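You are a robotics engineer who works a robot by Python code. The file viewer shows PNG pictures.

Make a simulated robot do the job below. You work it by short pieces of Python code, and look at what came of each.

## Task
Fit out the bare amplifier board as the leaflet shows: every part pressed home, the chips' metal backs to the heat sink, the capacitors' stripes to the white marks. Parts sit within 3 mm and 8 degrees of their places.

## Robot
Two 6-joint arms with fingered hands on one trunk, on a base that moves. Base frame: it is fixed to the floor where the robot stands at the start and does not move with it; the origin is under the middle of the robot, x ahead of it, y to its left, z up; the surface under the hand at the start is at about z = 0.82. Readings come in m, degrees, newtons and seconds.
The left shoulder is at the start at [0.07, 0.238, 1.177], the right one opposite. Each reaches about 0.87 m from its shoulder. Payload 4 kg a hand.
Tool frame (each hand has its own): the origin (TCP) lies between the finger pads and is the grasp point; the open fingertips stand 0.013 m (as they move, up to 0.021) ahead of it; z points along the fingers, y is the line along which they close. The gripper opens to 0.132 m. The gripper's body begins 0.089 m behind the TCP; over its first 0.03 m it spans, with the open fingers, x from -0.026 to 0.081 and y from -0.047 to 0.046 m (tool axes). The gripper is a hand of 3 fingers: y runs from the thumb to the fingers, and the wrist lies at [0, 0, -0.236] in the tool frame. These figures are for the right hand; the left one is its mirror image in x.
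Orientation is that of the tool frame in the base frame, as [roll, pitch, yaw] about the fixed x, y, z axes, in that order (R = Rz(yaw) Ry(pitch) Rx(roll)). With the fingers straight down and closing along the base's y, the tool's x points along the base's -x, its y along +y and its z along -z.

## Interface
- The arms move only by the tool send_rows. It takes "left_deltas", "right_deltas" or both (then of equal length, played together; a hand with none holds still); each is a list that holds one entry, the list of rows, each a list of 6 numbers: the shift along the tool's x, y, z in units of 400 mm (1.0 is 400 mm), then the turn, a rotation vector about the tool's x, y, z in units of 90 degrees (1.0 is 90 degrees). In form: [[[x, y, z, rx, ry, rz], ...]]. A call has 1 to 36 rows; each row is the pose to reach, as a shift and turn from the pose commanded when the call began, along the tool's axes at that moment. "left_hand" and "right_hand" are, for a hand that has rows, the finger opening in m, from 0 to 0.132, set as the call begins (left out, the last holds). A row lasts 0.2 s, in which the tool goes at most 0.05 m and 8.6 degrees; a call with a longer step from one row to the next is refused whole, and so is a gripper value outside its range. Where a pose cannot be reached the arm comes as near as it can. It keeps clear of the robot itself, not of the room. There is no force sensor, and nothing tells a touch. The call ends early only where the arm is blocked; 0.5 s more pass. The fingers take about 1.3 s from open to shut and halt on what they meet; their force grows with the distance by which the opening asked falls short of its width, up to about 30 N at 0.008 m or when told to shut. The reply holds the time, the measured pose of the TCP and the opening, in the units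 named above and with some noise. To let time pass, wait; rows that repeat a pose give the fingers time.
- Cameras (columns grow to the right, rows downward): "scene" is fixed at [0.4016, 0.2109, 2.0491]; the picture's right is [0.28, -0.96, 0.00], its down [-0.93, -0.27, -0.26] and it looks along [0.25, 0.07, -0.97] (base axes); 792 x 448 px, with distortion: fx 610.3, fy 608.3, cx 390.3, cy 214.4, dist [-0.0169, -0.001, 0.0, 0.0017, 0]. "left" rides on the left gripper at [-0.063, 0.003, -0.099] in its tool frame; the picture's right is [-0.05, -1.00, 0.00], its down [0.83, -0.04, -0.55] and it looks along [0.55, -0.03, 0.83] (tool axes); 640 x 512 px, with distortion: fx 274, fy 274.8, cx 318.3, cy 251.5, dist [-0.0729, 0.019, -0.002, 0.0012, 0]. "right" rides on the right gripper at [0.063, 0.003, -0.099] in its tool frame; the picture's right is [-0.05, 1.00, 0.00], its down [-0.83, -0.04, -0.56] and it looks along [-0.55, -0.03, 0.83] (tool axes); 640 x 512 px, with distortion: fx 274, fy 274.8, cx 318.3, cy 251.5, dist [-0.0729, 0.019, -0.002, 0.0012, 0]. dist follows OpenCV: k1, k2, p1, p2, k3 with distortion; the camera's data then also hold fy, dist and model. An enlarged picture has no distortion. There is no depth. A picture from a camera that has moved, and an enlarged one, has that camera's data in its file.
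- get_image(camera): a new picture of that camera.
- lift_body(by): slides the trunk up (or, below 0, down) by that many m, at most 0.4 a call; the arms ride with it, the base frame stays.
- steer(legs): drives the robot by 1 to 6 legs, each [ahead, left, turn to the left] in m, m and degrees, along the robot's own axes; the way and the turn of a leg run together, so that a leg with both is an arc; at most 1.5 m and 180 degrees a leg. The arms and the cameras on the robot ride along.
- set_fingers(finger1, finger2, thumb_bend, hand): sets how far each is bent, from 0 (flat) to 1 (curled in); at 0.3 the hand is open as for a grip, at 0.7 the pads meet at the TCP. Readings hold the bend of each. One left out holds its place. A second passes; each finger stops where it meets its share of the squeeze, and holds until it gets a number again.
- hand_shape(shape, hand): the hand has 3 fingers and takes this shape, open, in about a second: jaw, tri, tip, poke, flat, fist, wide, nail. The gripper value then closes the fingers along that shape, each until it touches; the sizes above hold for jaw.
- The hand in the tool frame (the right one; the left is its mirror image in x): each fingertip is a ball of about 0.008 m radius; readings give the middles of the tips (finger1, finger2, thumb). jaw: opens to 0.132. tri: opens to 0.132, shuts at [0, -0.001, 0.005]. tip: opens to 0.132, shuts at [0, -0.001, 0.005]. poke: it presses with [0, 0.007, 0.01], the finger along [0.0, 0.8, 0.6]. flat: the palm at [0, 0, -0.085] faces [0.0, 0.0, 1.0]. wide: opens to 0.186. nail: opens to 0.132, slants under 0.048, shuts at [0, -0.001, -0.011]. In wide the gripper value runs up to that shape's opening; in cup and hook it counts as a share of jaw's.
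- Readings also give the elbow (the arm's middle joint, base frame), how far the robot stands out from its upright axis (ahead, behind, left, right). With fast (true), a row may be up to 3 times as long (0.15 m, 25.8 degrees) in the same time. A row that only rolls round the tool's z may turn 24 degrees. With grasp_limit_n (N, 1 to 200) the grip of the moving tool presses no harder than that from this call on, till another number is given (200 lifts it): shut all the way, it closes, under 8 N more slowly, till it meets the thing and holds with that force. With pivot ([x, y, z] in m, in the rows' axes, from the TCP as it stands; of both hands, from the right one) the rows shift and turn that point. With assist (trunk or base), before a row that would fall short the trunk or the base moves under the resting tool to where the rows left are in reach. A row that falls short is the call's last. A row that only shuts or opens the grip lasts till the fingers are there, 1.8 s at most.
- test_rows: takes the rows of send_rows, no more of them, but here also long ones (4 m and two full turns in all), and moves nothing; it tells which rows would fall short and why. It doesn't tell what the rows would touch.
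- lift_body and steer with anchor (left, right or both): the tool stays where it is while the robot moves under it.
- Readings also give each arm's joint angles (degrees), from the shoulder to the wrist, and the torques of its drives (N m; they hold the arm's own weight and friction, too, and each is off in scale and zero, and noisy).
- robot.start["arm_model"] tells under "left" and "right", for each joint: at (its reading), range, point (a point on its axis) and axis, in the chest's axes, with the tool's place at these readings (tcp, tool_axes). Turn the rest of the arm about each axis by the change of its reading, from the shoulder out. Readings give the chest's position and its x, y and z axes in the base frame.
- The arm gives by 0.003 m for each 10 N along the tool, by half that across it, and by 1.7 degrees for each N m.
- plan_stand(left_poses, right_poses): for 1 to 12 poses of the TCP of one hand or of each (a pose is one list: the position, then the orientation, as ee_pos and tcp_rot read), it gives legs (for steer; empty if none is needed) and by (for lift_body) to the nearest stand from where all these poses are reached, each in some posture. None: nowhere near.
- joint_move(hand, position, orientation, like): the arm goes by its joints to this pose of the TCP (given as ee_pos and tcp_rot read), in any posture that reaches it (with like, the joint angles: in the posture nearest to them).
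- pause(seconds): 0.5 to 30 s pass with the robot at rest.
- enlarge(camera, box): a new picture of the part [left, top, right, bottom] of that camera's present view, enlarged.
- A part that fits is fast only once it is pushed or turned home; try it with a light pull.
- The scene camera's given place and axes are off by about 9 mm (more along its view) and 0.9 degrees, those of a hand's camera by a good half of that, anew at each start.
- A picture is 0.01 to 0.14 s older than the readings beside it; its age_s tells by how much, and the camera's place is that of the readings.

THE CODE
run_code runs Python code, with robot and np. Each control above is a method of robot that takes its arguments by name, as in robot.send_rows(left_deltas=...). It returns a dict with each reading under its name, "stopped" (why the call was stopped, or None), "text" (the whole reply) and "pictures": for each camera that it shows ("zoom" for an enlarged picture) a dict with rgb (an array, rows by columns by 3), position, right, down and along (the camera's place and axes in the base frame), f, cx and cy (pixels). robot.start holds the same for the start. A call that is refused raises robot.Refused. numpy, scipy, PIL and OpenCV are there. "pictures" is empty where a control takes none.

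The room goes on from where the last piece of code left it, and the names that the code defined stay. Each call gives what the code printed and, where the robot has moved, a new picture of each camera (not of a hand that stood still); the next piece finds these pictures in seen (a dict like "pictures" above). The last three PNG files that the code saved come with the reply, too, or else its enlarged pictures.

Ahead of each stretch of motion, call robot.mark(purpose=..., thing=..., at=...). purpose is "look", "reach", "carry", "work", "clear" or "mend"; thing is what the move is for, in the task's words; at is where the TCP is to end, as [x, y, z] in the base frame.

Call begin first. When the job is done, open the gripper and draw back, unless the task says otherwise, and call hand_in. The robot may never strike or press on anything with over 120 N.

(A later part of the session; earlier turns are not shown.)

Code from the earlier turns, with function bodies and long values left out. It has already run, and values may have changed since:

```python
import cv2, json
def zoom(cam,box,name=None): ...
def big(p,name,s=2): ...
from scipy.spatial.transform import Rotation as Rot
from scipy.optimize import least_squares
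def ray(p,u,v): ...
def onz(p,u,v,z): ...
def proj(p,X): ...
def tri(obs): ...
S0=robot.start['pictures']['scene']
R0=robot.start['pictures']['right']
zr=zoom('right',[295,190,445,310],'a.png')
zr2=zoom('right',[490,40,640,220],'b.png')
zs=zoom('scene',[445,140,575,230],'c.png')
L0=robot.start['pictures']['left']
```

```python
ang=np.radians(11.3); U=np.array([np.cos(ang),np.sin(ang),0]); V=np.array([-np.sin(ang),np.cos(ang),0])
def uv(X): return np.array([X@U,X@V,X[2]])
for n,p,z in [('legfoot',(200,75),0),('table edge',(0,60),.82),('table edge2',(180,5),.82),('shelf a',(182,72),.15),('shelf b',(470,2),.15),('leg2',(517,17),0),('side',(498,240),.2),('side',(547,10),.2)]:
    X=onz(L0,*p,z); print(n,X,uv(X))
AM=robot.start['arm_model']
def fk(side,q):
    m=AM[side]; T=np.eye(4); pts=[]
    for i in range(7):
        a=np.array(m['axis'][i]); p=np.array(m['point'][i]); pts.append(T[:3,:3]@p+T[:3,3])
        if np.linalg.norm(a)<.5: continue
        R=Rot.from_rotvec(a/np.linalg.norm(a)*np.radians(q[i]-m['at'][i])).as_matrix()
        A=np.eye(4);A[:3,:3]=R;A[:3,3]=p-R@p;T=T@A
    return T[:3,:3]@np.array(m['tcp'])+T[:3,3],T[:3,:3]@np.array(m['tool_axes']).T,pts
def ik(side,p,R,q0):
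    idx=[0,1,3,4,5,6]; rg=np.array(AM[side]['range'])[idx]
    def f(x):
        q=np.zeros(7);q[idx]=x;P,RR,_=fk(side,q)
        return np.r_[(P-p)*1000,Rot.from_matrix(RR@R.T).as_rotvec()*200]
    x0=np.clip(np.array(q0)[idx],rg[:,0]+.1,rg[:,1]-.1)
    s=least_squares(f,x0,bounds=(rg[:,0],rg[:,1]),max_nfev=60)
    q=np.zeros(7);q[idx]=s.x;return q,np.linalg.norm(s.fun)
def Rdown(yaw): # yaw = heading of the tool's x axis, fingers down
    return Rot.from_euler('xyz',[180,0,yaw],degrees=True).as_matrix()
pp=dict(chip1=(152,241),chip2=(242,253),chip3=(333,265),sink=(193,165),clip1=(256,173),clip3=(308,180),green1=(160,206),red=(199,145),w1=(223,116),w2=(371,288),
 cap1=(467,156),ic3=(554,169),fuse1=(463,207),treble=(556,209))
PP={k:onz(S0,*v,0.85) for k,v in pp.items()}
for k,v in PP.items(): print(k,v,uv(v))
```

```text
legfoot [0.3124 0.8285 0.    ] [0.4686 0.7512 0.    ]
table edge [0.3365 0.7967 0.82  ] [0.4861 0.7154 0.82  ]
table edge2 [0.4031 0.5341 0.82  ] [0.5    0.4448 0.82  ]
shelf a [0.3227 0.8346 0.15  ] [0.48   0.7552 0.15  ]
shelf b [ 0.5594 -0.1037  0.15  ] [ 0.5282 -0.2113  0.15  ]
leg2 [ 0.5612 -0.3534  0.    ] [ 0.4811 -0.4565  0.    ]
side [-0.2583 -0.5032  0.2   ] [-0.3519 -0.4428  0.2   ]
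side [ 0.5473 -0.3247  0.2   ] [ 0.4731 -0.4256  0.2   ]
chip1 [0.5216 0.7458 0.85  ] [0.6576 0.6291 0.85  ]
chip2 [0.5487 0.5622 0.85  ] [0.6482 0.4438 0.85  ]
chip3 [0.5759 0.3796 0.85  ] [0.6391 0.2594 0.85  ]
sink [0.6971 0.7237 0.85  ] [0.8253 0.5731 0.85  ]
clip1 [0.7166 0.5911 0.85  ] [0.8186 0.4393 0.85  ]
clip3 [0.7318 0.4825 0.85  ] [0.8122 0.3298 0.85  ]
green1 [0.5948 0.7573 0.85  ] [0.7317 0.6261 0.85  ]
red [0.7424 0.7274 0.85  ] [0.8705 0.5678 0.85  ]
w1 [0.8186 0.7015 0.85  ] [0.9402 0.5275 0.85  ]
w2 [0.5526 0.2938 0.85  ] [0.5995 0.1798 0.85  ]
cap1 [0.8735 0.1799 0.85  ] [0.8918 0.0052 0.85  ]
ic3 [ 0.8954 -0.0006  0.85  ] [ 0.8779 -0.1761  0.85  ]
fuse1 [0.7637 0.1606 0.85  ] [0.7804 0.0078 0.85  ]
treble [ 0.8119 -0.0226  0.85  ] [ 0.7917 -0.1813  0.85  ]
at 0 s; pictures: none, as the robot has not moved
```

```python
for n,p in dict(ic3=(170,391),ic1=(364,353),cap1=(553,341),treble=(88,257),fuse1=(547,128)).items(): print(n,uv(onz(zr,*p,0.838)))
for n,p in dict(w2=(340,71),tone=(485,283)).items(): print(n,uv(onz(zr2,*p,0.845)))
def chestT(bu,bv,phi,zc):
    h=ang+np.radians(phi); R=Rot.from_euler('z',h).as_matrix(); return bu*U+bv*V+np.array([0,0,zc]),R
def W(u,v,z): return u*U+v*V+np.array([0,0,z])
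def test(side,st,P,yaw,q0):
    c,R=chestT(*st); q,e=ik(side,R.T@(P-c),R.T@Rdown(yaw),q0); return q,e
tg=dict(ic3=(.878,-.176),sinkb=(.9,-.13),cap1=(.892,.005),fuse1=(.78,.008),treble=(.79,-.18),mid=(.8,.15),w2=(.6,.18),chip3=(.639,.26),chip2=(.648,.444),chip1=(.658,.63),green1=(.73,.626),clip1=(.819,.44),sink=(.825,.573))
for st in [(.235,-.19,0,1.2),(.225,-.16,-7,1.25)]:
  for yaw in (11.3-90,):
    print(st,yaw)
    for k,(u,v) in tg.items():
        o=[]
        for z in (.86,.93):
            q,e=test('left',st,W(u,v,z),yaw,[50,20,0,60,0,-100,0])
            q2,e2=test('left',st,W(u,v,z),yaw,[50,20,0,60,0,100,0])
            o.append((q.round(0),round(e,1)) if e<=e2 else (q2.round(0),round(e2,1)))
        print(k,*o)
def pose(P,yaw): return list(P)+[180,0,yaw]
print(robot.plan_stand(left_poses=[pose(W(u,v,.87),11.3-90) for u,v in [tg['ic3'],tg['cap1'],tg['chip3'],tg['chip2']]]))
print(robot.plan_stand(left_poses=[pose(W(u,v,.87),11.3-90) for u,v in [tg['ic3'],tg['cap1'],tg['chip3'],tg['chip1'],tg['sink']]]))
```

```text
ic3 [ 0.9018 -0.1576  0.838 ]
ic1 [ 0.9014 -0.0656  0.838 ]
cap1 [0.9157 0.0195 0.838 ]
treble [ 0.8185 -0.1762  0.838 ]
fuse1 [0.8033 0.0207 0.838 ]
w2 [0.6086 0.1866 0.845 ]
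tone [0.7263 0.2813 0.845 ]
(0.235, -0.19, 0, 1.2) -78.7
ic3 (array([  78.,  -14.,    0.,    2., -164.,   83.,   11.]), np.float64(65.5)) (array([  85.,  -15.,    0.,    2., -164.,   91.,   14.]), np.float64(61.8))
sinkb (array([  78.,   -9.,    0.,    2., -164.,   82.,    7.]), np.float64(61.9)) (array([  85.,  -10.,    0.,    2., -164.,   90.,   10.]), np.float64(59.6))
cap1 (array([  53.,   -4.,    0.,   53.,   -2., -106.,  172.]), np.float64(36.7)) (array([  58.,   -5.,    0.,   58.,   -5., -115.,  172.]), np.float64(36.0))
fuse1 (array([  27.,  -11.,    0.,   95.,  -17., -115.,  172.]), np.float64(37.4)) (array([  28.,  -18.,    0.,  103.,  -29., -115.,  171.]), np.float64(66.5))
treble (array([  36.,  -23.,    0.,   79.,  -14., -115.,  172.]), np.float64(71.7)) (array([  40.,  -23.,    0.,   81.,  -12., -115.,  172.]), np.float64(86.1))
mid (array([  35.,   16.,    0.,   83., -164.,  115.,   -2.]), np.float64(15.2)) (array([  34.,   23.,    0.,   92., -151.,  115.,    4.]), np.float64(49.4))
w2 (array([  -3.,   57.,    0.,  126., -120.,  106.,   31.]), np.float64(0.0)) (array([   4.,   67.,    0.,  129., -106.,  108.,   37.]), np.float64(0.0))
chip3 (array([   0.,   64.,    0.,  110., -115.,   99.,   18.]), np.float64(0.0)) (array([   5.,   73.,    0.,  113., -104.,  102.,   23.]), np.float64(0.0))
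chip2 (array([   7.,   69.,    0.,   76., -112.,   92.,  -13.]), np.float64(0.0)) (array([  10.,   77.,    0.,   79., -105.,   97.,  -11.]), np.float64(0.0))
chip1 (array([  62.,   58.,    0.,   11., -157.,   78.,  -56.]), np.float64(34.6)) (array([ 73.,  59.,   0.,  11.,  14., -86., 123.]), np.float64(29.7))
green1 (array([  65.,   53.,    0.,   11., -161.,   73.,  -52.]), np.float64(58.9)) (array([ 75.,  54.,   0.,  11.,  12., -80., 128.]), np.float64(53.8))
clip1 (array([ 72.,  37.,   0.,  11.,  11., -83., 144.]), np.float64(12.6)) (array([ 79.,  37.,   0.,  11.,   6., -91., 143.]), np.float64(7.7))
sink (array([ 69.,  45.,   0.,  11.,  14., -70., 136.]), np.float64(73.4)) (array([ 77.,  45.,   0.,  11.,   9., -77., 136.]), np.float64(68.1))
(0.225, -0.16, -7, 1.25) -78.7
ic3 (array([  74.,   -9.,    0.,    2., -164.,   78.,   12.]), np.float64(63.7)) (array([  80.,   -9.,    0.,    2., -164.,   86.,   15.]), np.float64(63.6))
sinkb (array([  74.,   -5.,    0.,    2., -164.,   77.,    8.]), np.float64(59.2)) (array([  62.,   -4.,    0.,   38., -164.,  101.,   14.]), np.float64(62.3))
cap1 (array([  46.,    7.,    0.,   57., -164.,  102.,    6.]), np.float64(39.1)) (array([  49.,    7.,    0.,   64., -164.,  112.,    8.]), np.float64(37.2))
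fuse1 (array([  25.,    7.,    0.,   92., -164.,  115.,   11.]), np.float64(30.3)) (array([  24.,    7.,    0.,  102., -164.,  115.,   13.]), np.float64(53.2))
treble (array([  28.,  -23.,    0.,   83.,  -19., -108.,  172.]), np.float64(72.8)) (array([  34.,  -23.,    0.,   86.,  -20., -115.,  172.]), np.float64(73.5))
mid (array([  27.,   22.,    0.,   85., -159.,  113.,    5.]), np.float64(0.0)) (array([  28.,   28.,    0.,   93., -148.,  115.,   10.]), np.float64(24.6))
w2 (array([ -21.,   70.,    0.,  127., -118.,   85.,   41.]), np.float64(0.0)) (array([ -18.,   90.,    0.,  131., -101.,   79.,   49.]), np.float64(10.0))
chip3 (array([ -28.,   90.,    0.,  112., -101.,   65.,   31.]), np.float64(2.0)) (array([-16.,  90.,   0., 113., -96.,  80.,  31.]), np.float64(18.5))
chip2 (array([-29.,  90.,   0.,  77.,  98., -64., 172.]), np.float64(8.7)) (array([-16.,  90.,   0.,  75.,  95., -80., 172.]), np.float64(25.3))
chip1 (array([  47.,   63.,    0.,   11., -142.,   75.,  -56.]), np.float64(23.9)) (array([ 59.,  66.,   0.,  11.,  28., -84., 123.]), np.float64(15.5))
green1 (array([  53.,   58.,    0.,   11., -149.,   71.,  -51.]), np.float64(47.8)) (array([  64.,   60.,    0.,   11., -158.,   79.,  -52.]), np.float64(39.2))
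clip1 (array([  64.,   42.,    0.,   11., -162.,   81.,  -35.]), np.float64(2.0)) (array([  58.,   45.,    0.,   31., -157.,   97.,  -31.]), np.float64(0.0))
sink (array([  60.,   50.,    0.,   11., -158.,   68.,  -43.]), np.float64(62.0)) (array([  69.,   52.,    0.,   11., -164.,   76.,  -44.]), np.float64(53.3))
{'stopped': None, 'text': 'legs: None\nby: None', 'legs': None, 'by': None, 'pictures': {}}
{'stopped': None, 'text': 'legs: None\nby: None', 'legs': None, 'by': None, 'pictures': {}}
at 0 s; pictures: scene
```

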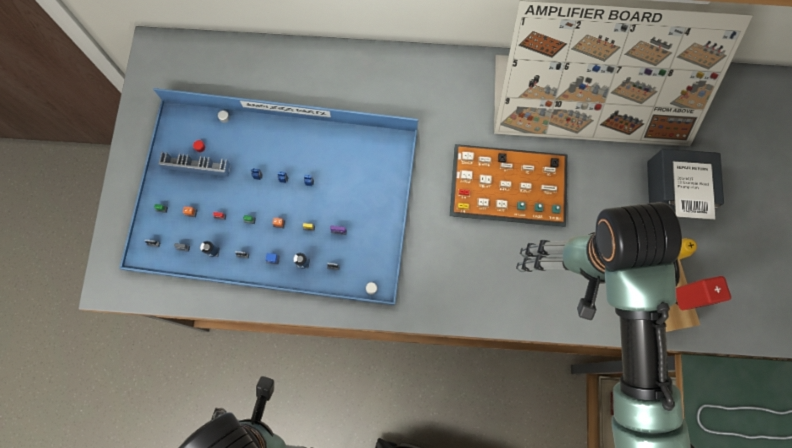

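```python
zl1=zoom('left',[330,100,490,250]); big(zl1,'a.png',1.5)
zl2=zoom('left',[0,0,260,130]); big(zl2,'b.png',1.5)
zl3=zoom('left',[400,0,640,192]); big(zl3,'c.png',1.5)
```

```text
at 0 s; pictures: a.png, b.png, c.png
```

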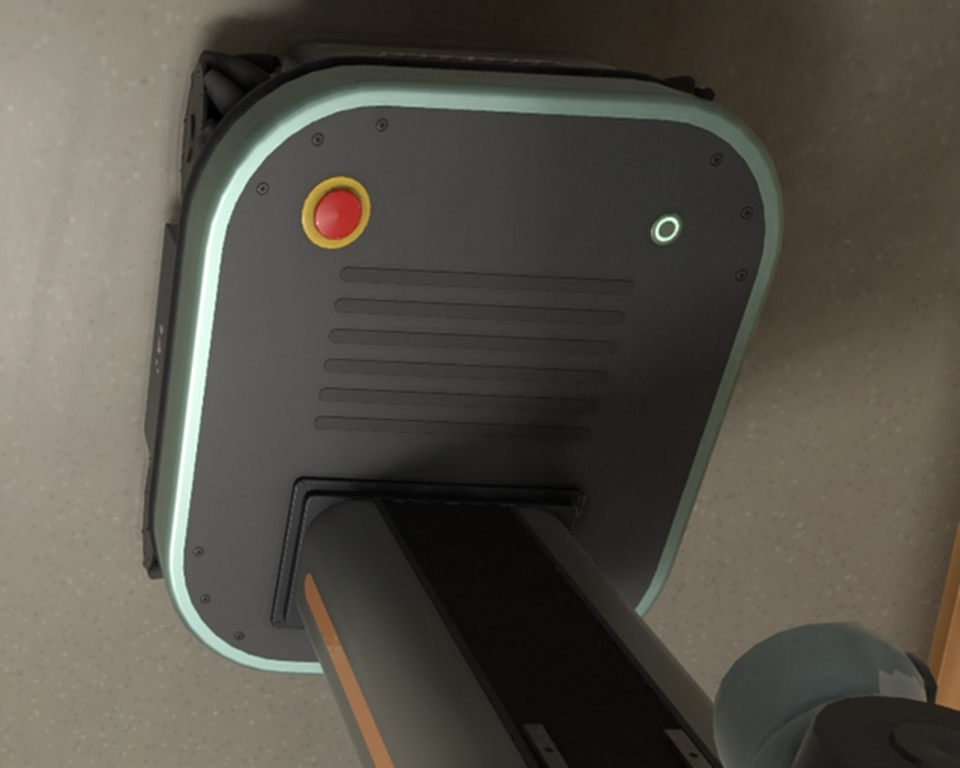

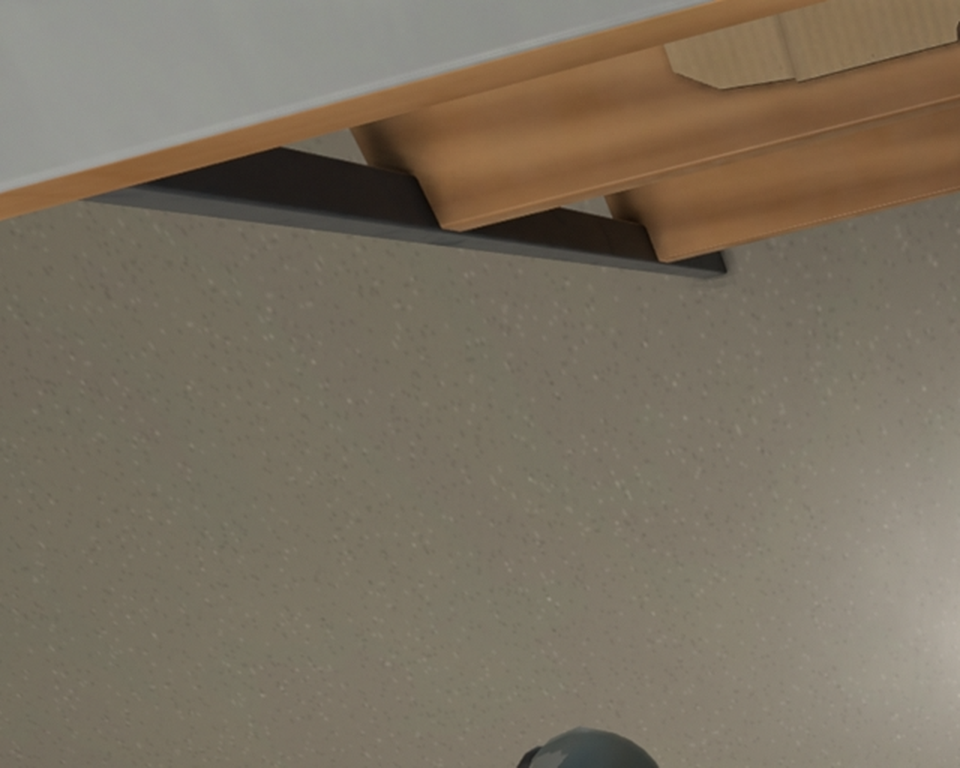

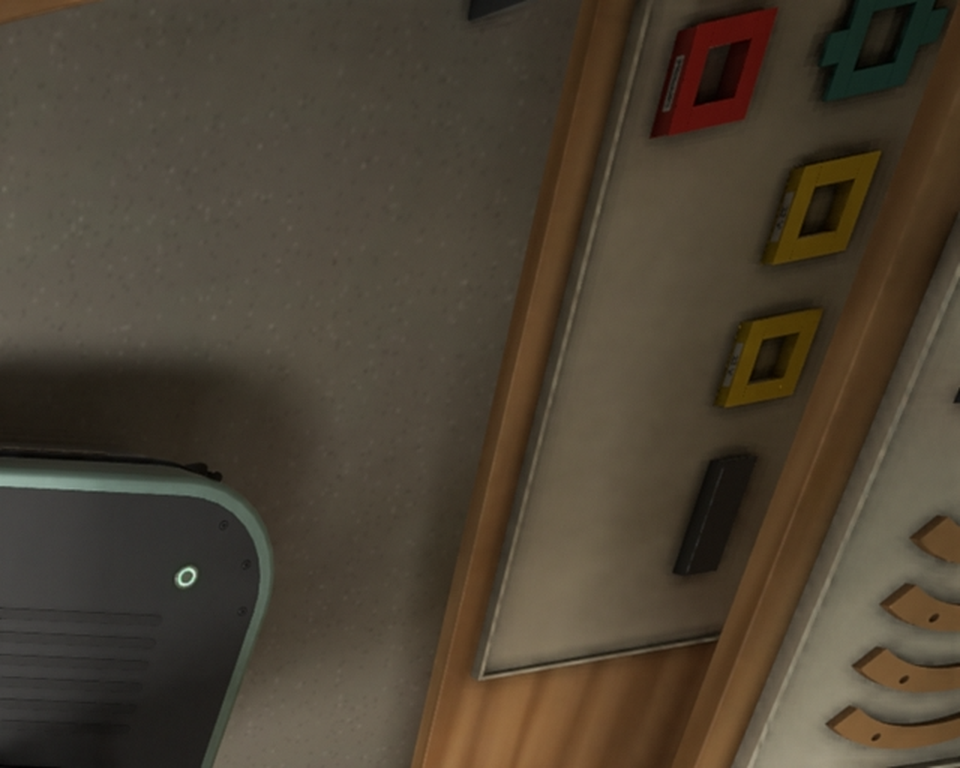

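```python
s=1.5
for n,z_,p,z in [('FLwheel',zl1,(203,52),.07),('FRwheel',zl1,(692,77),.07),('BLwheel',zl1,(146,575),.07),('front',zl1,(450,45),.07),('foot',zl2,(726,272),0),('shelf lo',zl2,(665,260),.16),('shelf lo2',zl2,(958,190),.16),('shelf hi',zl2,(452,228),.48),('shelf hi2',zl2,(958,102),.48),('edge',zl2,(0,195),.82),('edge2',zl2,(700,5),.82),('foot2',zl3,(470,19),0),('side',zl3,(582,0),.14),('side',zl3,(416,766),.14)]:
    X=onz(z_,p[0]/s,p[1]/s,z); print(n,X,uv(X))
for p in [(0,240),(80,340)]: X=onz(L0,*p,0); print('wall',uv(X))
for p in [(0,138),(95,142)]: X=onz(S0,*p,0); print('door',uv(X))
# closed-form-ish IK (ideal geometry), elbow-down branch
def quick(side,st,P,yaw):
    c,R=chestT(*st); sg=1 if side=='left' else -1
    w=R.T@(P+np.array([0,0,.236])-c)-np.array([.0674,sg*.2377,0]); w[1]*=sg
    r=np.linalg.norm(w); L1,L2=.322,.317
    if r>L1+L2: return None
    c4=(r*r-L1**2-L2**2)/(2*L1*L2); q4=np.arccos(c4); a=L2*np.sin(q4); b=L1+L2*c4
    if abs(w[1])>b: return None
    q2=np.arcsin(w[1]/b); q1=np.arctan2(w[0],-w[2])-np.arctan2(a,b*np.cos(q2))
    el=L1*np.array([np.cos(q2)*np.sin(q1),np.sin(q2),-np.cos(q2)*np.cos(q1)])
    f=(w-el)/L2; j6=90+np.degrees(np.arcsin(f[2]))+5.4
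    return dict(r=r,q1=np.degrees(q1),q2=np.degrees(q2),q4=np.degrees(q4),j6=j6,elz=c[2]+el[2])
def ok(side,st,u,v,zs=(.86,.92)):
    for z in zs:
        k=quick(side,st,W(u,v,z),0)
        if k is None or k['r']>.622 or k['q2']<-20 or k['q2']>75 or k['j6']>112 or k['q1']<-55 or k['q4']>128: return False
    return True
board=[(.895,-.165),(.91,-.12),(.908,.015),(.797,.015),(.808,-.178),(.85,-.17),(.86,.015)]
tray=dict(chip1=(.658,.63),bridge=(.655,.567),capA=(.651,.51),chip2=(.648,.444),relay=(.645,.38),capB=(.642,.32),chip3=(.639,.26),g1=(.732,.626),t1=(.73,.565),f3=(.727,.5),g2=(.724,.44),t2=(.722,.38),f1=(.72,.32),tone=(.717,.26),c1=(.819,.44),c2=(.815,.385),c3=(.812,.33),sink=(.825,.573),red=(.87,.568),w1=(.94,.53),w2=(.6,.18))
res=[]
for side,phis in (('left',range(-60,11,5)),('right',range(-10,80,5))):
  for phi in phis:
    a=np.radians(abs(phi)); eu=.235*np.cos(a)+.2*np.sin(a); ev=.235*np.sin(a)+.2*np.cos(a)
    for du in (0,.02,.04):
      bu=.475-eu-du
      for bv in np.arange(-.41+ev,.45,.02):
        for zc in np.arange(1.1,1.49,.03):
            st=(bu,bv,phi,zc)
            if all(ok(side,st,*b) for b in board):
                res.append((sum(ok(side,st,u+.008,v+.008) for u,v in tray.values()),side,np.round(st,3)))
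res.sort(key=lambda x:-x[0])
for sd in ('left','right'):
    print([r for r in res if r[1]==sd][:6],len([r for r in res if r[1]==sd]))
```

```text
FLwheel [0.23   0.2038 0.07  ] [0.2655 0.1548 0.07  ]
FRwheel [ 0.2329 -0.181   0.07  ] [ 0.1929 -0.2232  0.07  ]
BLwheel [-0.2148  0.2001  0.07  ] [-0.1714  0.2383  0.07  ]
front [0.2448 0.0134 0.07  ] [ 0.2427 -0.0348  0.07  ]
foot [0.3743 0.8358 0.    ] [0.5308 0.7462 0.    ]
shelf lo [0.3757 0.8306 0.16  ] [0.5312 0.7409 0.16  ]
shelf lo2 [0.4418 0.5502 0.16  ] [0.541  0.4529 0.16  ]
shelf hi [0.3741 0.8287 0.48  ] [0.5292 0.7394 0.48  ]
shelf hi2 [0.4537 0.491  0.48  ] [0.5411 0.3926 0.48  ]
edge [0.3587 0.7835 0.82  ] [0.5053 0.698  0.82  ]
edge2 [0.4221 0.5172 0.82  ] [0.5153 0.4245 0.82  ]
foot2 [ 0.5965 -0.3338  0.    ] [ 0.5195 -0.4442  0.    ]
side [ 0.5832 -0.3413  0.14  ] [ 0.505  -0.4489  0.14  ]
side [-0.0571 -0.4971  0.14  ] [-0.1534 -0.4763  0.14  ]
wall [-0.0895  2.2172  0.    ]
wall [-0.966   2.3119  0.    ]
door [1.1481 1.6102 0.    ]
door [1.1604 1.2583 0.    ]
[(0, 'left', array([  0.184,  -0.106, -60.   ,   1.46 ])), (0, 'left', array([  0.184,  -0.086, -60.   ,   1.46 ])), (0, 'left', array([  0.184,  -0.066, -60.   ,   1.46 ])), (0, 'left', array([  0.184,  -0.046, -60.   ,   1.43 ])), (0, 'left', array([  0.184,  -0.046, -60.   ,   1.46 ])), (0, 'left', array([  0.184,  -0.026, -60.   ,   1.43 ]))] 86
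[(6, 'right', array([ 0.167,  0.058, 45.   ,  1.4  ])), (6, 'right', array([ 0.171,  0.039, 50.   ,  1.43 ])), (5, 'right', array([ 0.168,  0.129, 35.   ,  1.37 ])), (5, 'right', array([ 0.166,  0.054, 40.   ,  1.37 ])), (5, 'right', array([ 0.166,  0.074, 40.   ,  1.37 ])), (5, 'right', array([ 0.166,  0.094, 40.   ,  1.37 ]))] 69
at 0 s; pictures: none, as the robot has not moved
```

```python
res=[]
for side,phis in (('left',range(-45,11,5)),('right',range(-10,80,5))):
  for phi in phis:
    a=np.radians(abs(phi)); eu=.235*np.cos(a)+.2*np.sin(a); ev=.235*np.sin(a)+.2*np.cos(a)
    for du in (0,.02,.04):
      bu=.515-eu-du
      for bv in np.arange(-.43+ev,.45,.02):
        for zc in np.arange(1.1,1.49,.02):
            st=(bu,bv,phi,zc)
            if all(ok(side,st,*b) for b in board):
                res.append((sum(ok(side,st,u+.008,v+.008) for u,v in tray.values()),side,np.round(st,3)))
res.sort(key=lambda x:-x[0])
for sd in ('left','right'):
    for r in [r for r in res if r[1]==sd][:8]: print(r,[k for k,(u,v) in tray.items() if ok(sd,r[2],u+.008,v+.008)])
# tray stands for left arm at phi=0, fixed trunk
for phi,bu in ((0,.28),(-10,.249)):
  for zc in (1.2,1.25):
    print(phi,zc)
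    for k,(u,v) in list(tray.items())+[(str(b),b) for b in board]:
        good=[(round(b_u,2),round(bv,2)) for b_u in (bu,) for bv in np.arange(-.22,.5,.02) if ok('left',(b_u,bv,phi,zc),u+.008,v+.008)]
        print('  ',k,[g[1] for g in good][:1],[g[1] for g in good][-1:],end=';')
    print()
```

```text
(2, 'left', array([  0.211,  -0.119, -30.   ,   1.36 ])) ['c2', 'c3']
(2, 'left', array([  0.211,  -0.119, -30.   ,   1.38 ])) ['c2', 'c3']
(2, 'left', array([  0.211,  -0.099, -30.   ,   1.36 ])) ['c2', 'c3']
(2, 'left', array([  0.191,  -0.119, -30.   ,   1.34 ])) ['c2', 'c3']
(2, 'left', array([  0.217,  -0.149, -25.   ,   1.34 ])) ['c2', 'c3']
(2, 'left', array([  0.217,  -0.129, -25.   ,   1.36 ])) ['c2', 'c3']
(2, 'left', array([  0.226,  -0.162, -20.   ,   1.36 ])) ['g2', 'c3']
(1, 'left', array([  0.207,  -0.102, -45.   ,   1.44 ])) ['c3']
(8, 'right', array([ 0.208,  0.189, 35.   ,  1.4  ])) ['capB', 'chip3', 'g2', 't2', 'f1', 'tone', 'c3', 'w2']
(8, 'right', array([ 0.208,  0.209, 35.   ,  1.4  ])) ['capB', 'chip3', 'g2', 't2', 'f1', 'tone', 'c3', 'w2']
(8, 'right', array([ 0.206,  0.154, 40.   ,  1.44 ])) ['chip2', 'relay', 'capB', 'chip3', 't2', 'f1', 'tone', 'w2']
(7, 'right', array([ 0.208,  0.169, 35.   ,  1.4  ])) ['capB', 'chip3', 't2', 'f1', 'tone', 'c3', 'w2']
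(7, 'right', array([ 0.188,  0.189, 35.   ,  1.38 ])) ['relay', 'capB', 'g2', 't2', 'f1', 'tone', 'c3']
(7, 'right', array([ 0.206,  0.134, 40.   ,  1.42 ])) ['relay', 'capB', 'chip3', 't2', 'f1', 'tone', 'w2']
(7, 'right', array([ 0.206,  0.134, 40.   ,  1.44 ])) ['relay', 'capB', 'chip3', 't2', 'f1', 'tone', 'w2']
(7, 'right', array([ 0.186,  0.114, 40.   ,  1.4  ])) ['relay', 'capB', 'chip3', 't2', 'f1', 'tone', 'w2']
0 1.2
   chip1 [np.float64(-0.12)] [np.float64(0.18)];   bridge [np.float64(-0.18)] [np.float64(0.12)];   capA [np.float64(-0.22)] [np.float64(0.08)];   chip2 [np.float64(-0.0)] [np.float64(-0.0)];   relay [np.float64(-0.06)] [np.float64(-0.04)];   capB [np.float64(-0.12)] [np.float64(-0.1)];   chip3 [np.float64(-0.16)] [np.float64(-0.16)];   g1 [np.float64(-0.06)] [np.float64(-0.04)];   t1 [np.float64(-0.12)] [np.float64(-0.1)];   f3 [np.float64(-0.2)] [np.float64(-0.16)];   g2 [np.float64(-0.22)] [np.float64(-0.22)];   t2 [] [];   f1 [] [];   tone [] [];   c1 [np.float64(-0.16)] [np.float64(-0.14)];   c2 [np.float64(-0.22)] [np.float64(-0.2)];   c3 [] [];   sink [np.float64(-0.02)] [np.float64(-0.0)];   red [np.float64(0.04)] [np.float64(0.06)];   w1 [np.float64(0.18)] [np.float64(0.42)];   w2 [np.float64(-0.18)] [np.float64(-0.18)];   (0.895, -0.165) [] [];   (0.91, -0.12) [np.float64(-0.16)] [np.float64(-0.16)];   (0.908, 0.015) [] [];   (0.797, 0.015) [] [];   (0.808, -0.178) [] [];   (0.85, -0.17) [] [];   (0.86, 0.015) [] [];
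0 1.25
   chip1 [np.float64(-0.1)] [np.float64(0.2)];   bridge [np.float64(-0.16)] [np.float64(0.14)];   capA [np.float64(-0.22)] [np.float64(0.1)];   chip2 [np.float64(-0.22)] [np.float64(0.02)];   relay [np.float64(-0.1)] [np.float64(-0.04)];   capB [np.float64(-0.14)] [np.float64(-0.08)];   chip3 [np.float64(-0.2)] [np.float64(-0.14)];   g1 [np.float64(-0.06)] [np.float64(0.08)];   t1 [np.float64(-0.12)] [np.float64(0.02)];   f3 [np.float64(-0.18)] [np.float64(-0.04)];   g2 [np.float64(-0.22)] [np.float64(-0.1)];   t2 [np.float64(-0.22)] [np.float64(-0.16)];   f1 [np.float64(-0.22)] [np.float64(-0.22)];   tone [] [];   c1 [np.float64(-0.14)] [np.float64(-0.08)];   c2 [np.float64(-0.2)] [np.float64(-0.14)];   c3 [np.float64(-0.22)] [np.float64(-0.2)];   sink [np.float64(-0.0)] [np.float64(0.06)];   red [np.float64(0.06)] [np.float64(0.14)];   w1 [np.float64(0.26)] [np.float64(0.34)];   w2 [np.float64(-0.2)] [np.float64(-0.18)];   (0.895, -0.165) [np.float64(-0.22)] [np.float64(-0.22)];   (0.91, -0.12) [np.float64(-0.22)] [np.float64(-0.16)];   (0.908, 0.015) [np.float64(-0.22)] [np.float64(-0.02)];   (0.797, 0.015) [] [];   (0.808, -0.178) [] [];   (0.85, -0.17) [] [];   (0.86, 0.015) [] [];
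-10 1.2
   chip1 [np.float64(0.3)] [np.float64(0.3)];   bridge [np.float64(0.24)] [np.float64(0.24)];   capA [] [];   chip2 [np.float64(0.12)] [np.float64(0.12)];   relay [np.float64(0.06)] [np.float64(0.06)];   capB [] [];   chip3 [] [];   g1 [np.float64(-0.06)] [np.float64(0.18)];   t1 [np.float64(-0.12)] [np.float64(0.14)];   f3 [np.float64(-0.18)] [np.float64(0.08)];   g2 [np.float64(-0.22)] [np.float64(0.02)];   t2 [np.float64(-0.08)] [np.float64(-0.04)];   f1 [np.float64(-0.12)] [np.float64(-0.1)];   tone [np.float64(-0.18)] [np.float64(-0.14)];   c1 [np.float64(-0.16)] [np.float64(-0.12)];   c2 [np.float64(-0.22)] [np.float64(-0.18)];   c3 [] [];   sink [np.float64(-0.02)] [np.float64(0.02)];   red [np.float64(0.04)] [np.float64(0.06)];   w1 [np.float64(0.16)] [np.float64(0.46)];   w2 [] [];   (0.895, -0.165) [np.float64(-0.14)] [np.float64(-0.12)];   (0.91, -0.12) [np.float64(-0.12)] [np.float64(-0.1)];   (0.908, 0.015) [np.float64(0.02)] [np.float64(0.04)];   (0.797, 0.015) [] [];   (0.808, -0.178) [] [];   (0.85, -0.17) [] [];   (0.86, 0.015) [] [];
-10 1.25
   chip1 [np.float64(0.28)] [np.float64(0.3)];   bridge [np.float64(0.22)] [np.float64(0.24)];   capA [np.float64(0.18)] [np.float64(0.2)];   chip2 [np.float64(0.12)] [np.float64(0.14)];   relay [np.float64(0.06)] [np.float64(0.06)];   capB [np.float64(-0.0)] [np.float64(0.02)];   chip3 [np.float64(-0.06)] [np.float64(-0.04)];   g1 [np.float64(-0.04)] [np.float64(0.22)];   t1 [np.float64(-0.1)] [np.float64(0.18)];   f3 [np.float64(-0.18)] [np.float64(0.1)];   g2 [np.float64(-0.22)] [np.float64(0.06)];   t2 [np.float64(-0.22)] [np.float64(-0.0)];   f1 [np.float64(-0.18)] [np.float64(-0.06)];   tone [np.float64(-0.22)] [np.float64(-0.12)];   c1 [np.float64(-0.14)] [np.float64(-0.02)];   c2 [np.float64(-0.2)]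 [np.float64(-0.08)];   c3 [np.float64(-0.22)] [np.float64(-0.14)];   sink [np.float64(-0.0)] [np.float64(0.1)];   red [np.float64(0.06)] [np.float64(0.16)];   w1 [np.float64(0.2)] [np.float64(0.42)];   w2 [] [];   (0.895, -0.165) [np.float64(-0.22)] [np.float64(-0.14)];   (0.91, -0.12) [np.float64(-0.22)] [np.float64(-0.12)];   (0.908, 0.015) [np.float64(-0.1)] [np.float64(0.02)];   (0.797, 0.015) [] [];   (0.808, -0.178) [] [];   (0.85, -0.17) [np.float64(-0.12)] [np.float64(-0.12)];   (0.86, 0.015) [np.float64(0.06)] [np.float64(0.08)];
at 0 s; pictures: none, as the robot has not moved
```

```python
r=robot.get_image(camera='right'); print(r.keys()); print(r['text'])
P=[];
for i in range(8):
    p=robot.get_image(camera='right')['pictures']['right']; P.append(np.r_[p['position'],p['along'],p['right']])
print(np.array(P))
DB={}
def grab(name,cam,box):
    DB[name]=zoom(cam,box); return DB[name]
grab('s_board','scene',[443,143,575,218+0]); 
grab('s_board2','scene',[443,156,575,231])
for i,b in enumerate([[135,190,267,265],[230,205,362,280],[145,125,277,200],[215,135,347,210]]): grab('s_tray%d'%i,'scene',b)
grab('s_w2','scene',[290,240,422,315]); grab('s_w1','scene',[150,85,282,160])
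grab('r0_boardL','right',[295,210,402,296]); grab('r0_boardR','right',[345,198,452,284])
grab('r0_tray1','right',[533,45,640,131]); grab('r0_tray2','right',[533,115,640,201])
big(DB['r0_tray1'],'a.png',1.6);big(DB['r0_tray2'],'b.png',1.6);big(DB['r0_boardL'],'c.png',1.6)
```

```text
dict_keys(['stopped', 'text', 'taken', 'pictures'])
taken
[[ 0.56    0.0068  1.2582  0.5539 -0.0293 -0.8321  0.0512  0.9986 -0.0012]
 [ 0.56    0.0068  1.2582  0.5539 -0.0293 -0.8321  0.0512  0.9986 -0.0012]
 [ 0.56    0.0068  1.2582  0.5539 -0.0293 -0.8321  0.0512  0.9986 -0.0012]
 [ 0.56    0.0068  1.2582  0.5539 -0.0293 -0.8321  0.0512  0.9986 -0.0012]
 [ 0.56    0.0068  1.2582  0.5539 -0.0293 -0.8321  0.0512  0.9986 -0.0012]
 [ 0.56    0.0068  1.2582  0.5539 -0.0293 -0.8321  0.0512  0.9986 -0.0012]
 [ 0.56    0.0068  1.2582  0.5539 -0.0293 -0.8321  0.0512  0.9986 -0.0012]
 [ 0.56    0.0068  1.2582  0.5539 -0.0293 -0.8321  0.0512  0.9986 -0.0012]]
at 0 s; pictures: a.png, b.png, c.png
```

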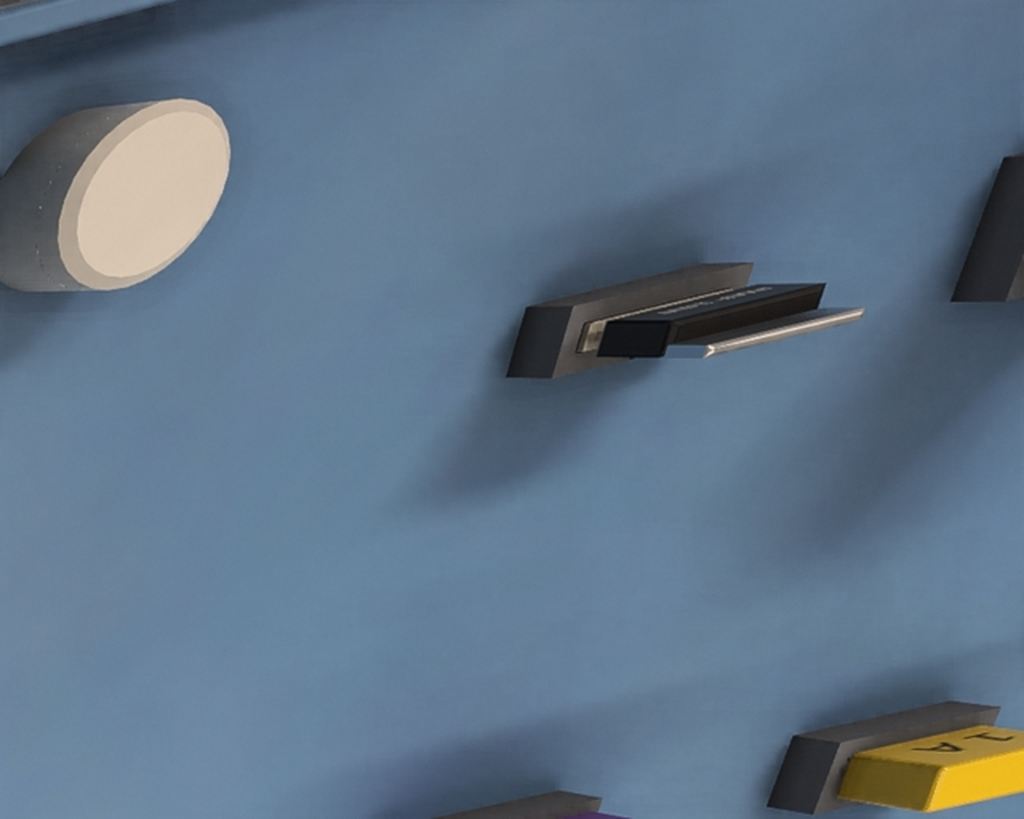

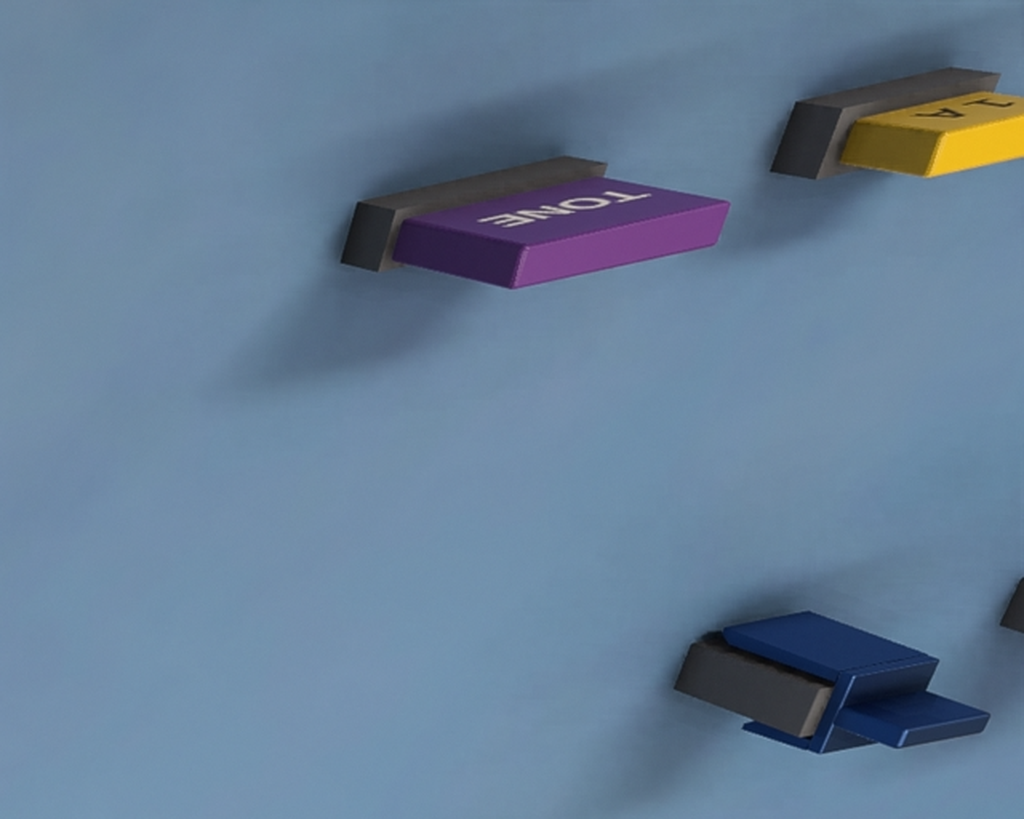

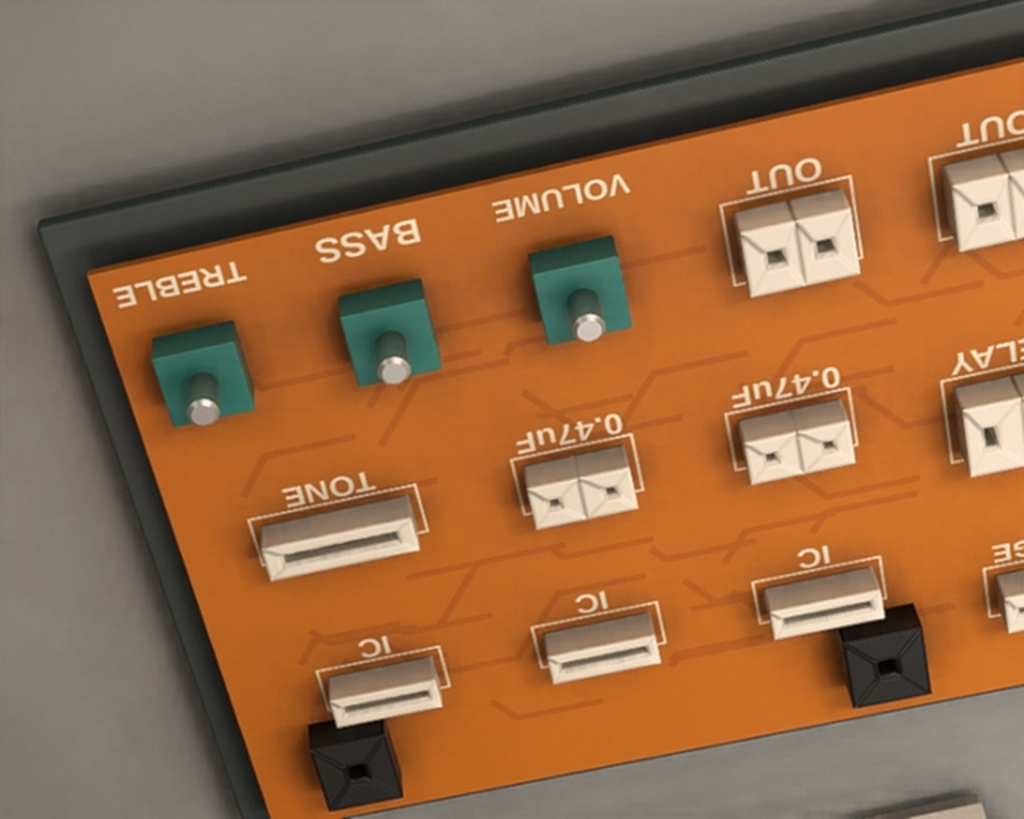

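```python
board=[(.9,-.16),(.915,-.115),(.915,.02),(.803,.02),(.815,-.176),(.857,-.165),(.87,.02)]
def qik(st,u,v,z,yaw=101.3):
    k=quick('right',st,W(u,v,z),0)
    q0=[k['q1'],k['q2'],0,k['q4']+10,0,-90,0] if k else [50,10,0,40,0,-80,0]
    return test('right',st,W(u,v,z),yaw,q0)
for st in [(.2,.17,36,1.39),(.198,.14,40,1.41)]:
    print(st)
    for b in board:
        print(b,*[(lambda q,e:(q.round(0),round(float(e),1)))(*qik(st,*b,z)) for z in (.85,.93)])
    for k,(u,v) in tray.items():
        good=[round(float(bv),2) for bv in np.arange(st[1],.8,.01) if ok('right',(st[0],bv,st[2],st[3]),u+.008,v+.012)]
        if good: print(k,good[0],good[-1],(lambda q,e:(q.round(0),round(float(e),1)))(*qik((st[0],good[0],st[2],st[3]),u+.008,v+.012,.85)))
        else: print(k,None)
```

```text
(0.2, 0.17, 36, 1.39)
(0.9, -0.16) (array([ 14.,  50.,   0.,  42.,  51., -73.,  -0.]), 0.0) (array([  4.,  61.,   0.,  60.,  63., -80.,  10.]), 0.0)
(0.915, -0.115) (array([ 20.,  46.,   0.,  41.,  44., -75.,   2.]), 0.0) (array([ 12.,  55.,   0.,  60.,  53., -84.,  12.]), 0.0)
(0.915, 0.02) (array([ 25.,  34.,   0.,  50.,  30., -81.,  15.]), 0.0) (array([ 22.,  39.,   0.,  66.,  36., -93.,  21.]), 0.0)
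(0.803, 0.02) (array([ -2.,  39.,   0.,  85.,  39., -84.,  33.]), 0.0) (array([ -4.,  50.,   0.,  97.,  50., -91.,  42.]), 0.0)
(0.815, -0.176) (array([-21.,  63.,   0.,  71.,  71., -62.,  17.]), 0.0) (array([-44.,  90.,   0.,  79., 100., -50.,  21.]), 12.8)
(0.857, -0.165) (array([ -4.,  56.,   0.,  60.,  61., -70.,  10.]), 0.0) (array([-19.,  73.,   0.,  74.,  79., -67.,  19.]), 0.0)
(0.87, 0.02) (array([ 13.,  36.,   0.,  67.,  35., -84.,  23.]), 0.0) (array([ 11.,  43.,   0.,  80.,  42., -94.,  29.]), 0.0)
chip1 0.42 0.79 (array([ 19., -19.,   0.,  70., -18., -90.,  42.]), 0.0)
bridge 0.37 0.78 (array([ 17., -18.,   0.,  74., -17., -91.,  41.]), 0.0)
capA 0.32 0.72 (array([ 15., -18.,   0.,  76., -18., -92.,  40.]), 0.0)
chip2 0.26 0.65 (array([ 14., -18.,   0.,  78., -18., -92.,  40.]), 0.0)
relay 0.2 0.59 (array([ 13., -18.,   0.,  79., -18., -93.,  39.]), 0.0)
capB 0.17 0.53 (array([  8., -16.,   0.,  86., -16., -94.,  37.]), 0.0)
chip3 0.17 0.47 (array([  1., -11.,   0.,  96., -11., -97.,  35.]), 0.0)
g1 0.37 0.79 (array([ 42., -13.,   0.,  36., -10., -78.,  47.]), 0.0)
t1 0.31 0.79 (array([ 41., -14.,   0.,  37., -10., -79.,  47.]), 0.0)
f3 0.24 0.75 (array([ 42., -14.,   0.,  36., -11., -78.,  48.]), 0.0)
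g2 0.18 0.69 (array([ 41., -14.,   0.,  37., -11., -79.,  48.]), 0.0)
t2 0.17 0.63 (array([ 29., -12.,   0.,  57., -10., -87.,  43.]), 0.0)
f1 0.17 0.56 (array([ 20.,  -8.,   0.,  72.,  -7., -92.,  38.]), 0.0)
tone 0.17 0.5 (array([ 13.,  -2.,   0.,  83.,  -2., -96.,  36.]), 0.0)
c1 0.27 0.79 (array([ 44.,  -2.,   0.,  34.,  -1., -78.,  37.]), 0.0)
c2 0.21 0.79 (array([ 44.,  -2.,   0.,  34.,  -2., -78.,  38.]), 0.0)
c3 0.17 0.79 (array([ 40.,  -1.,   0.,  42.,  -1., -81.,  37.]), 0.0)
sink 0.41 0.79 (array([ 44.,  -1.,   0.,  34.,  -1., -78.,  37.]), 0.0)
red 0.48 0.79 (array([ 43.,   8.,   0.,  35.,   6., -78.,  30.]), 0.0)
w1 None
w2 0.17 0.38 (array([-13.,  -4.,   0., 111.,  -4., -98.,  35.]), 0.0)
(0.198, 0.14, 40, 1.41)
(0.9, -0.16) (array([  9.,  51.,   0.,  43.,  54., -69.,   3.]), 0.0) (array([ -4.,  63.,   0.,  62.,  68., -74.,  14.]), 0.0)
(0.915, -0.115) (array([ 16.,  46.,   0.,  41.,  47., -72.,   5.]), 0.0) (array([  6.,  57.,   0.,  61.,  58., -80.,  16.]), 0.0)
(0.915, 0.02) (array([ 23.,  34.,   0.,  48.,  32., -78.,  17.]), 0.0) (array([ 19.,  41.,   0.,  66.,  38., -90.,  24.]), 0.0)
(0.803, 0.02) (array([ -4.,  39.,   0.,  83.,  39., -81.,  36.]), 0.0) (array([ -7.,  50.,   0.,  96.,  50., -87.,  45.]), 0.0)
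(0.815, -0.176) (array([-25.,  62.,   0.,  71.,  72., -58.,  20.]), 0.0) (array([-49.,  90.,   0.,  79., 102., -45.,  24.]), 15.3)
(0.857, -0.165) (array([ -9.,  56.,   0.,  60.,  64., -66.,  13.]), 0.0) (array([-28.,  76.,   0.,  75.,  84., -60.,  23.]), 0.0)
(0.87, 0.02) (array([ 11.,  36.,   0.,  65.,  36., -81.,  25.]), 0.0) (array([  7.,  44.,   0.,  80.,  44., -90.,  33.]), 0.0)
chip1 0.32 0.79 (array([ 38., -18.,   0.,  37., -15., -77.,  55.]), 0.0)
bridge 0.26 0.76 (array([ 36., -18.,   0.,  40., -15., -78.,  54.]), 0.0)
capA 0.22 0.71 (array([ 31., -18.,   0.,  48., -16., -81.,  52.]), 0.0)
chip2 0.16 0.64 (array([ 29., -18.,   0.,  51., -16., -82.,  52.]), 0.0)
relay 0.14 0.58 (array([ 20., -17.,   0.,  66., -16., -87.,  47.]), 0.0)
capB 0.14 0.52 (array([ 10., -14.,   0.,  80., -14., -91.,  42.]), 0.0)
chip3 0.14 0.45 (array([  3.,  -9.,   0.,  91.,  -9., -94.,  40.]), 0.0)
g1 0.36 0.79 (array([ 42., -10.,   0.,  33.,  -8., -75.,  49.]), 0.0)
t1 0.3 0.79 (array([ 41., -10.,   0.,  35.,  -8., -76.,  49.]), 0.0)
f3 0.23 0.73 (array([ 42., -11.,   0.,  33.,  -8., -75.,  49.]), 0.0)
g2 0.17 0.67 (array([ 41., -11.,   0.,  34.,  -8., -76.,  49.]), 0.0)
t2 0.14 0.61 (array([ 33.,  -9.,   0.,  49.,  -8., -82.,  46.]), 0.0)
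f1 0.14 0.54 (array([ 22.,  -5.,   0.,  66.,  -5., -88.,  42.]), 0.0)
tone 0.14 0.48 (array([ 14.,  -0.,   0.,  78.,  -0., -92.,  40.]), 0.0)
c1 0.27 0.79 (array([ 40.,   3.,   0.,  36.,   2., -77.,  38.]), 0.0)
c2 0.21 0.76 (array([ 40.,   2.,   0.,  37.,   1., -77.,  38.]), 0.0)
c3 0.15 0.79 (array([ 41.,   1.,   0.,  36.,   1., -77.,  39.]), 0.0)
sink 0.41 0.79 (array([ 41.,   3.,   0.,  36.,   3., -77.,  37.]), 0.0)
red 0.47 0.79 (array([ 41.,  11.,   0.,  33.,   8., -75.,  31.]), 0.0)
w1 None
w2 0.14 0.37 (array([-12.,  -3.,   0., 107.,  -3., -95.,  39.]), 0.0)
at 0 s; pictures: none, as the robot has not moved
```

```python
LAST={}
def upd(r):
    global LAST; LAST=r
    if r.get('stopped'): print('STOPPED:',r['stopped'])
    return r
def show(r=None):
    r=r or LAST
    p=np.array(r['right_ee_pos']); b=r['robot x, y, heading']
    print('t',r['clock'],'tcp uvz',uv(p),'rot',r['right_tcp_rot'],'w',r['right_gripper_width'],'| base uv',uv(np.array([b[0],b[1],0]))[:2],'phi',round(b[2]-11.3,1),'chest z',r['chest position'][2],'| q',r['right_joint angles'])
tgt=W(.195,.16,0); h=np.radians(46.8)
d=Rot.from_euler('z',-h).apply(tgt)
robot.mark(purpose='reach',thing='chip',at=list(W(.645,.27,.86)))
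r=upd(robot.steer(legs=[[0,0,46.8],[float(d[0]),float(d[1]),0]]))
print(r['text']); show()
```

```text
clock: 4.7
left_ee_pos: [0.0872, 0.64, 1.1572]
left_tcp_rot: [180.0, -0.1, -133.0]
left_gripper_width: 0.1321
left_shape: jaw
left_bend: [0.3, 0.3, 0.3]
left_fingertips: [[-0.0116, 0.074, 0.0048], [0.0116, 0.0747, 0.0052], [-0.0001, -0.0748, 0.0037]]
left_joint angles: [33.3, 121.5, 0.0, 130.8, -46.0, 97.5, -55.8]
left_joint torques: [2.24, 7.51, -0.07, -3.41, -0.04, 0.06, 0.06]
left_elbow: [-0.2123, 0.5467, 1.3327]
right_ee_pos: [0.5821, 0.6562, 1.1578]
right_tcp_rot: [-179.8, -0.1, -133.0]
right_gripper_width: 0.132
right_shape: jaw
right_bend: [0.3, 0.3, 0.3]
right_fingertips: [[0.0124, 0.0742, 0.0046], [-0.0113, 0.0739, 0.005], [0.0006, -0.0757, 0.0035]]
right_joint angles: [109.0, -22.1, 0.0, 5.1, 7.6, -112.6, -66.1]
right_joint torques: [17.1, 1.15, -0.19, 5.11, -0.06, -0.02, 0.08]
right_elbow: [0.4796, 0.3671, 1.2994]
trunk travel left (down, up): [-0.623, 0.317]
robot x, y, heading: [0.1642, 0.1986, 47.1]
stands out: [0.671, 0.262, 0.594, 0.307]
chest position: [0.1614, 0.2011, 1.177]
chest axes: [[0.6806, 0.7327, -0.0019], [-0.7327, 0.6806, -0.0015], [0.0003, 0.0024, 1.0]]
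t 4.7 tcp uvz [0.6994 0.5294 1.1578] rot [-179.8, -0.1, -133.0] w 0.132 | base uv [0.1999 0.1626] phi 35.8 chest z 1.177 | q [109.0, -22.1, 0.0, 5.1, 7.6, -112.6, -66.1]
at 5 s; pictures: scene, right, left
```

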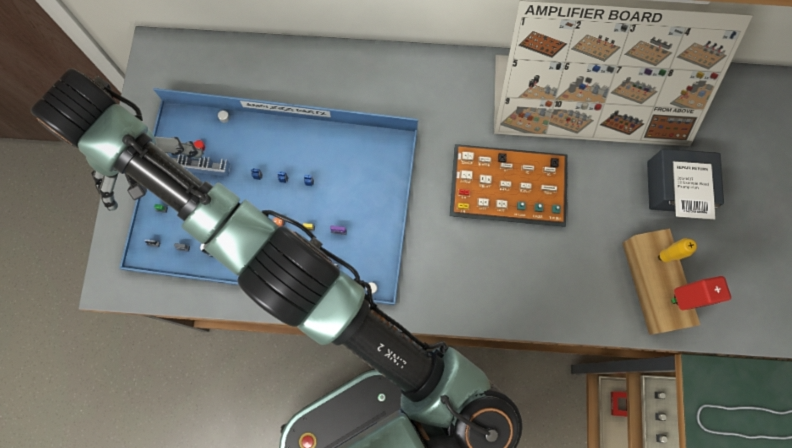

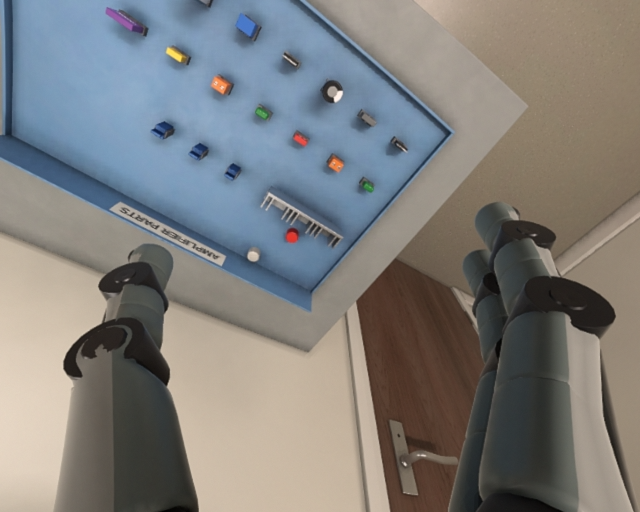

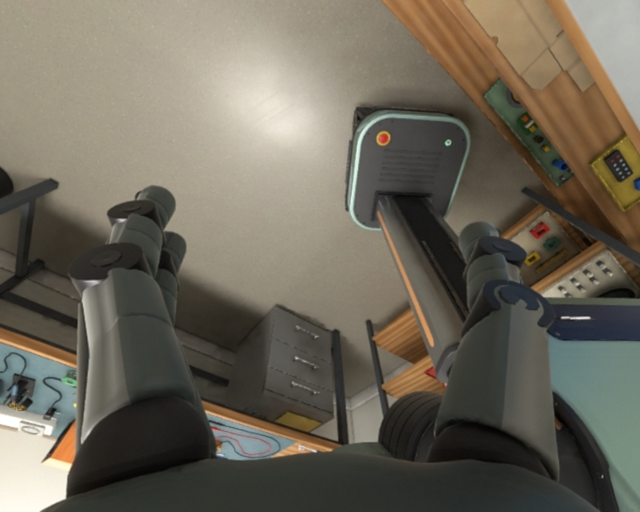

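```python
POSE={}
def grab(name,cam,box):
    p=zoom(cam,box); p['tcp']=np.array(LAST['right_ee_pos']); p['rot']=np.array(LAST['right_tcp_rot']); p['cam']=cam; DB[name]=p; return p
for k in DB:
    if k.startswith('r0'): DB[k].update(tcp=np.array(robot.start['right_ee_pos']),rot=np.array(robot.start['right_tcp_rot']),cam='right')
grab('r1_sink','right',[245,180,352,266]); grab('r1_clips','right',[143,108,250,194]); grab('r1_a','right',[310,105,417,200]); grab('r1_b','right',[245,40,352,150]); grab('r1_c','right',[100,0,270,110])
big(DB['r1_sink'],'a.png',1.6);big(DB['r1_clips'],'b.png',1.6);big(DB['r1_a'],'c.png',1.6)
```

```text
at 5 s; pictures: a.png, b.png, c.png
```

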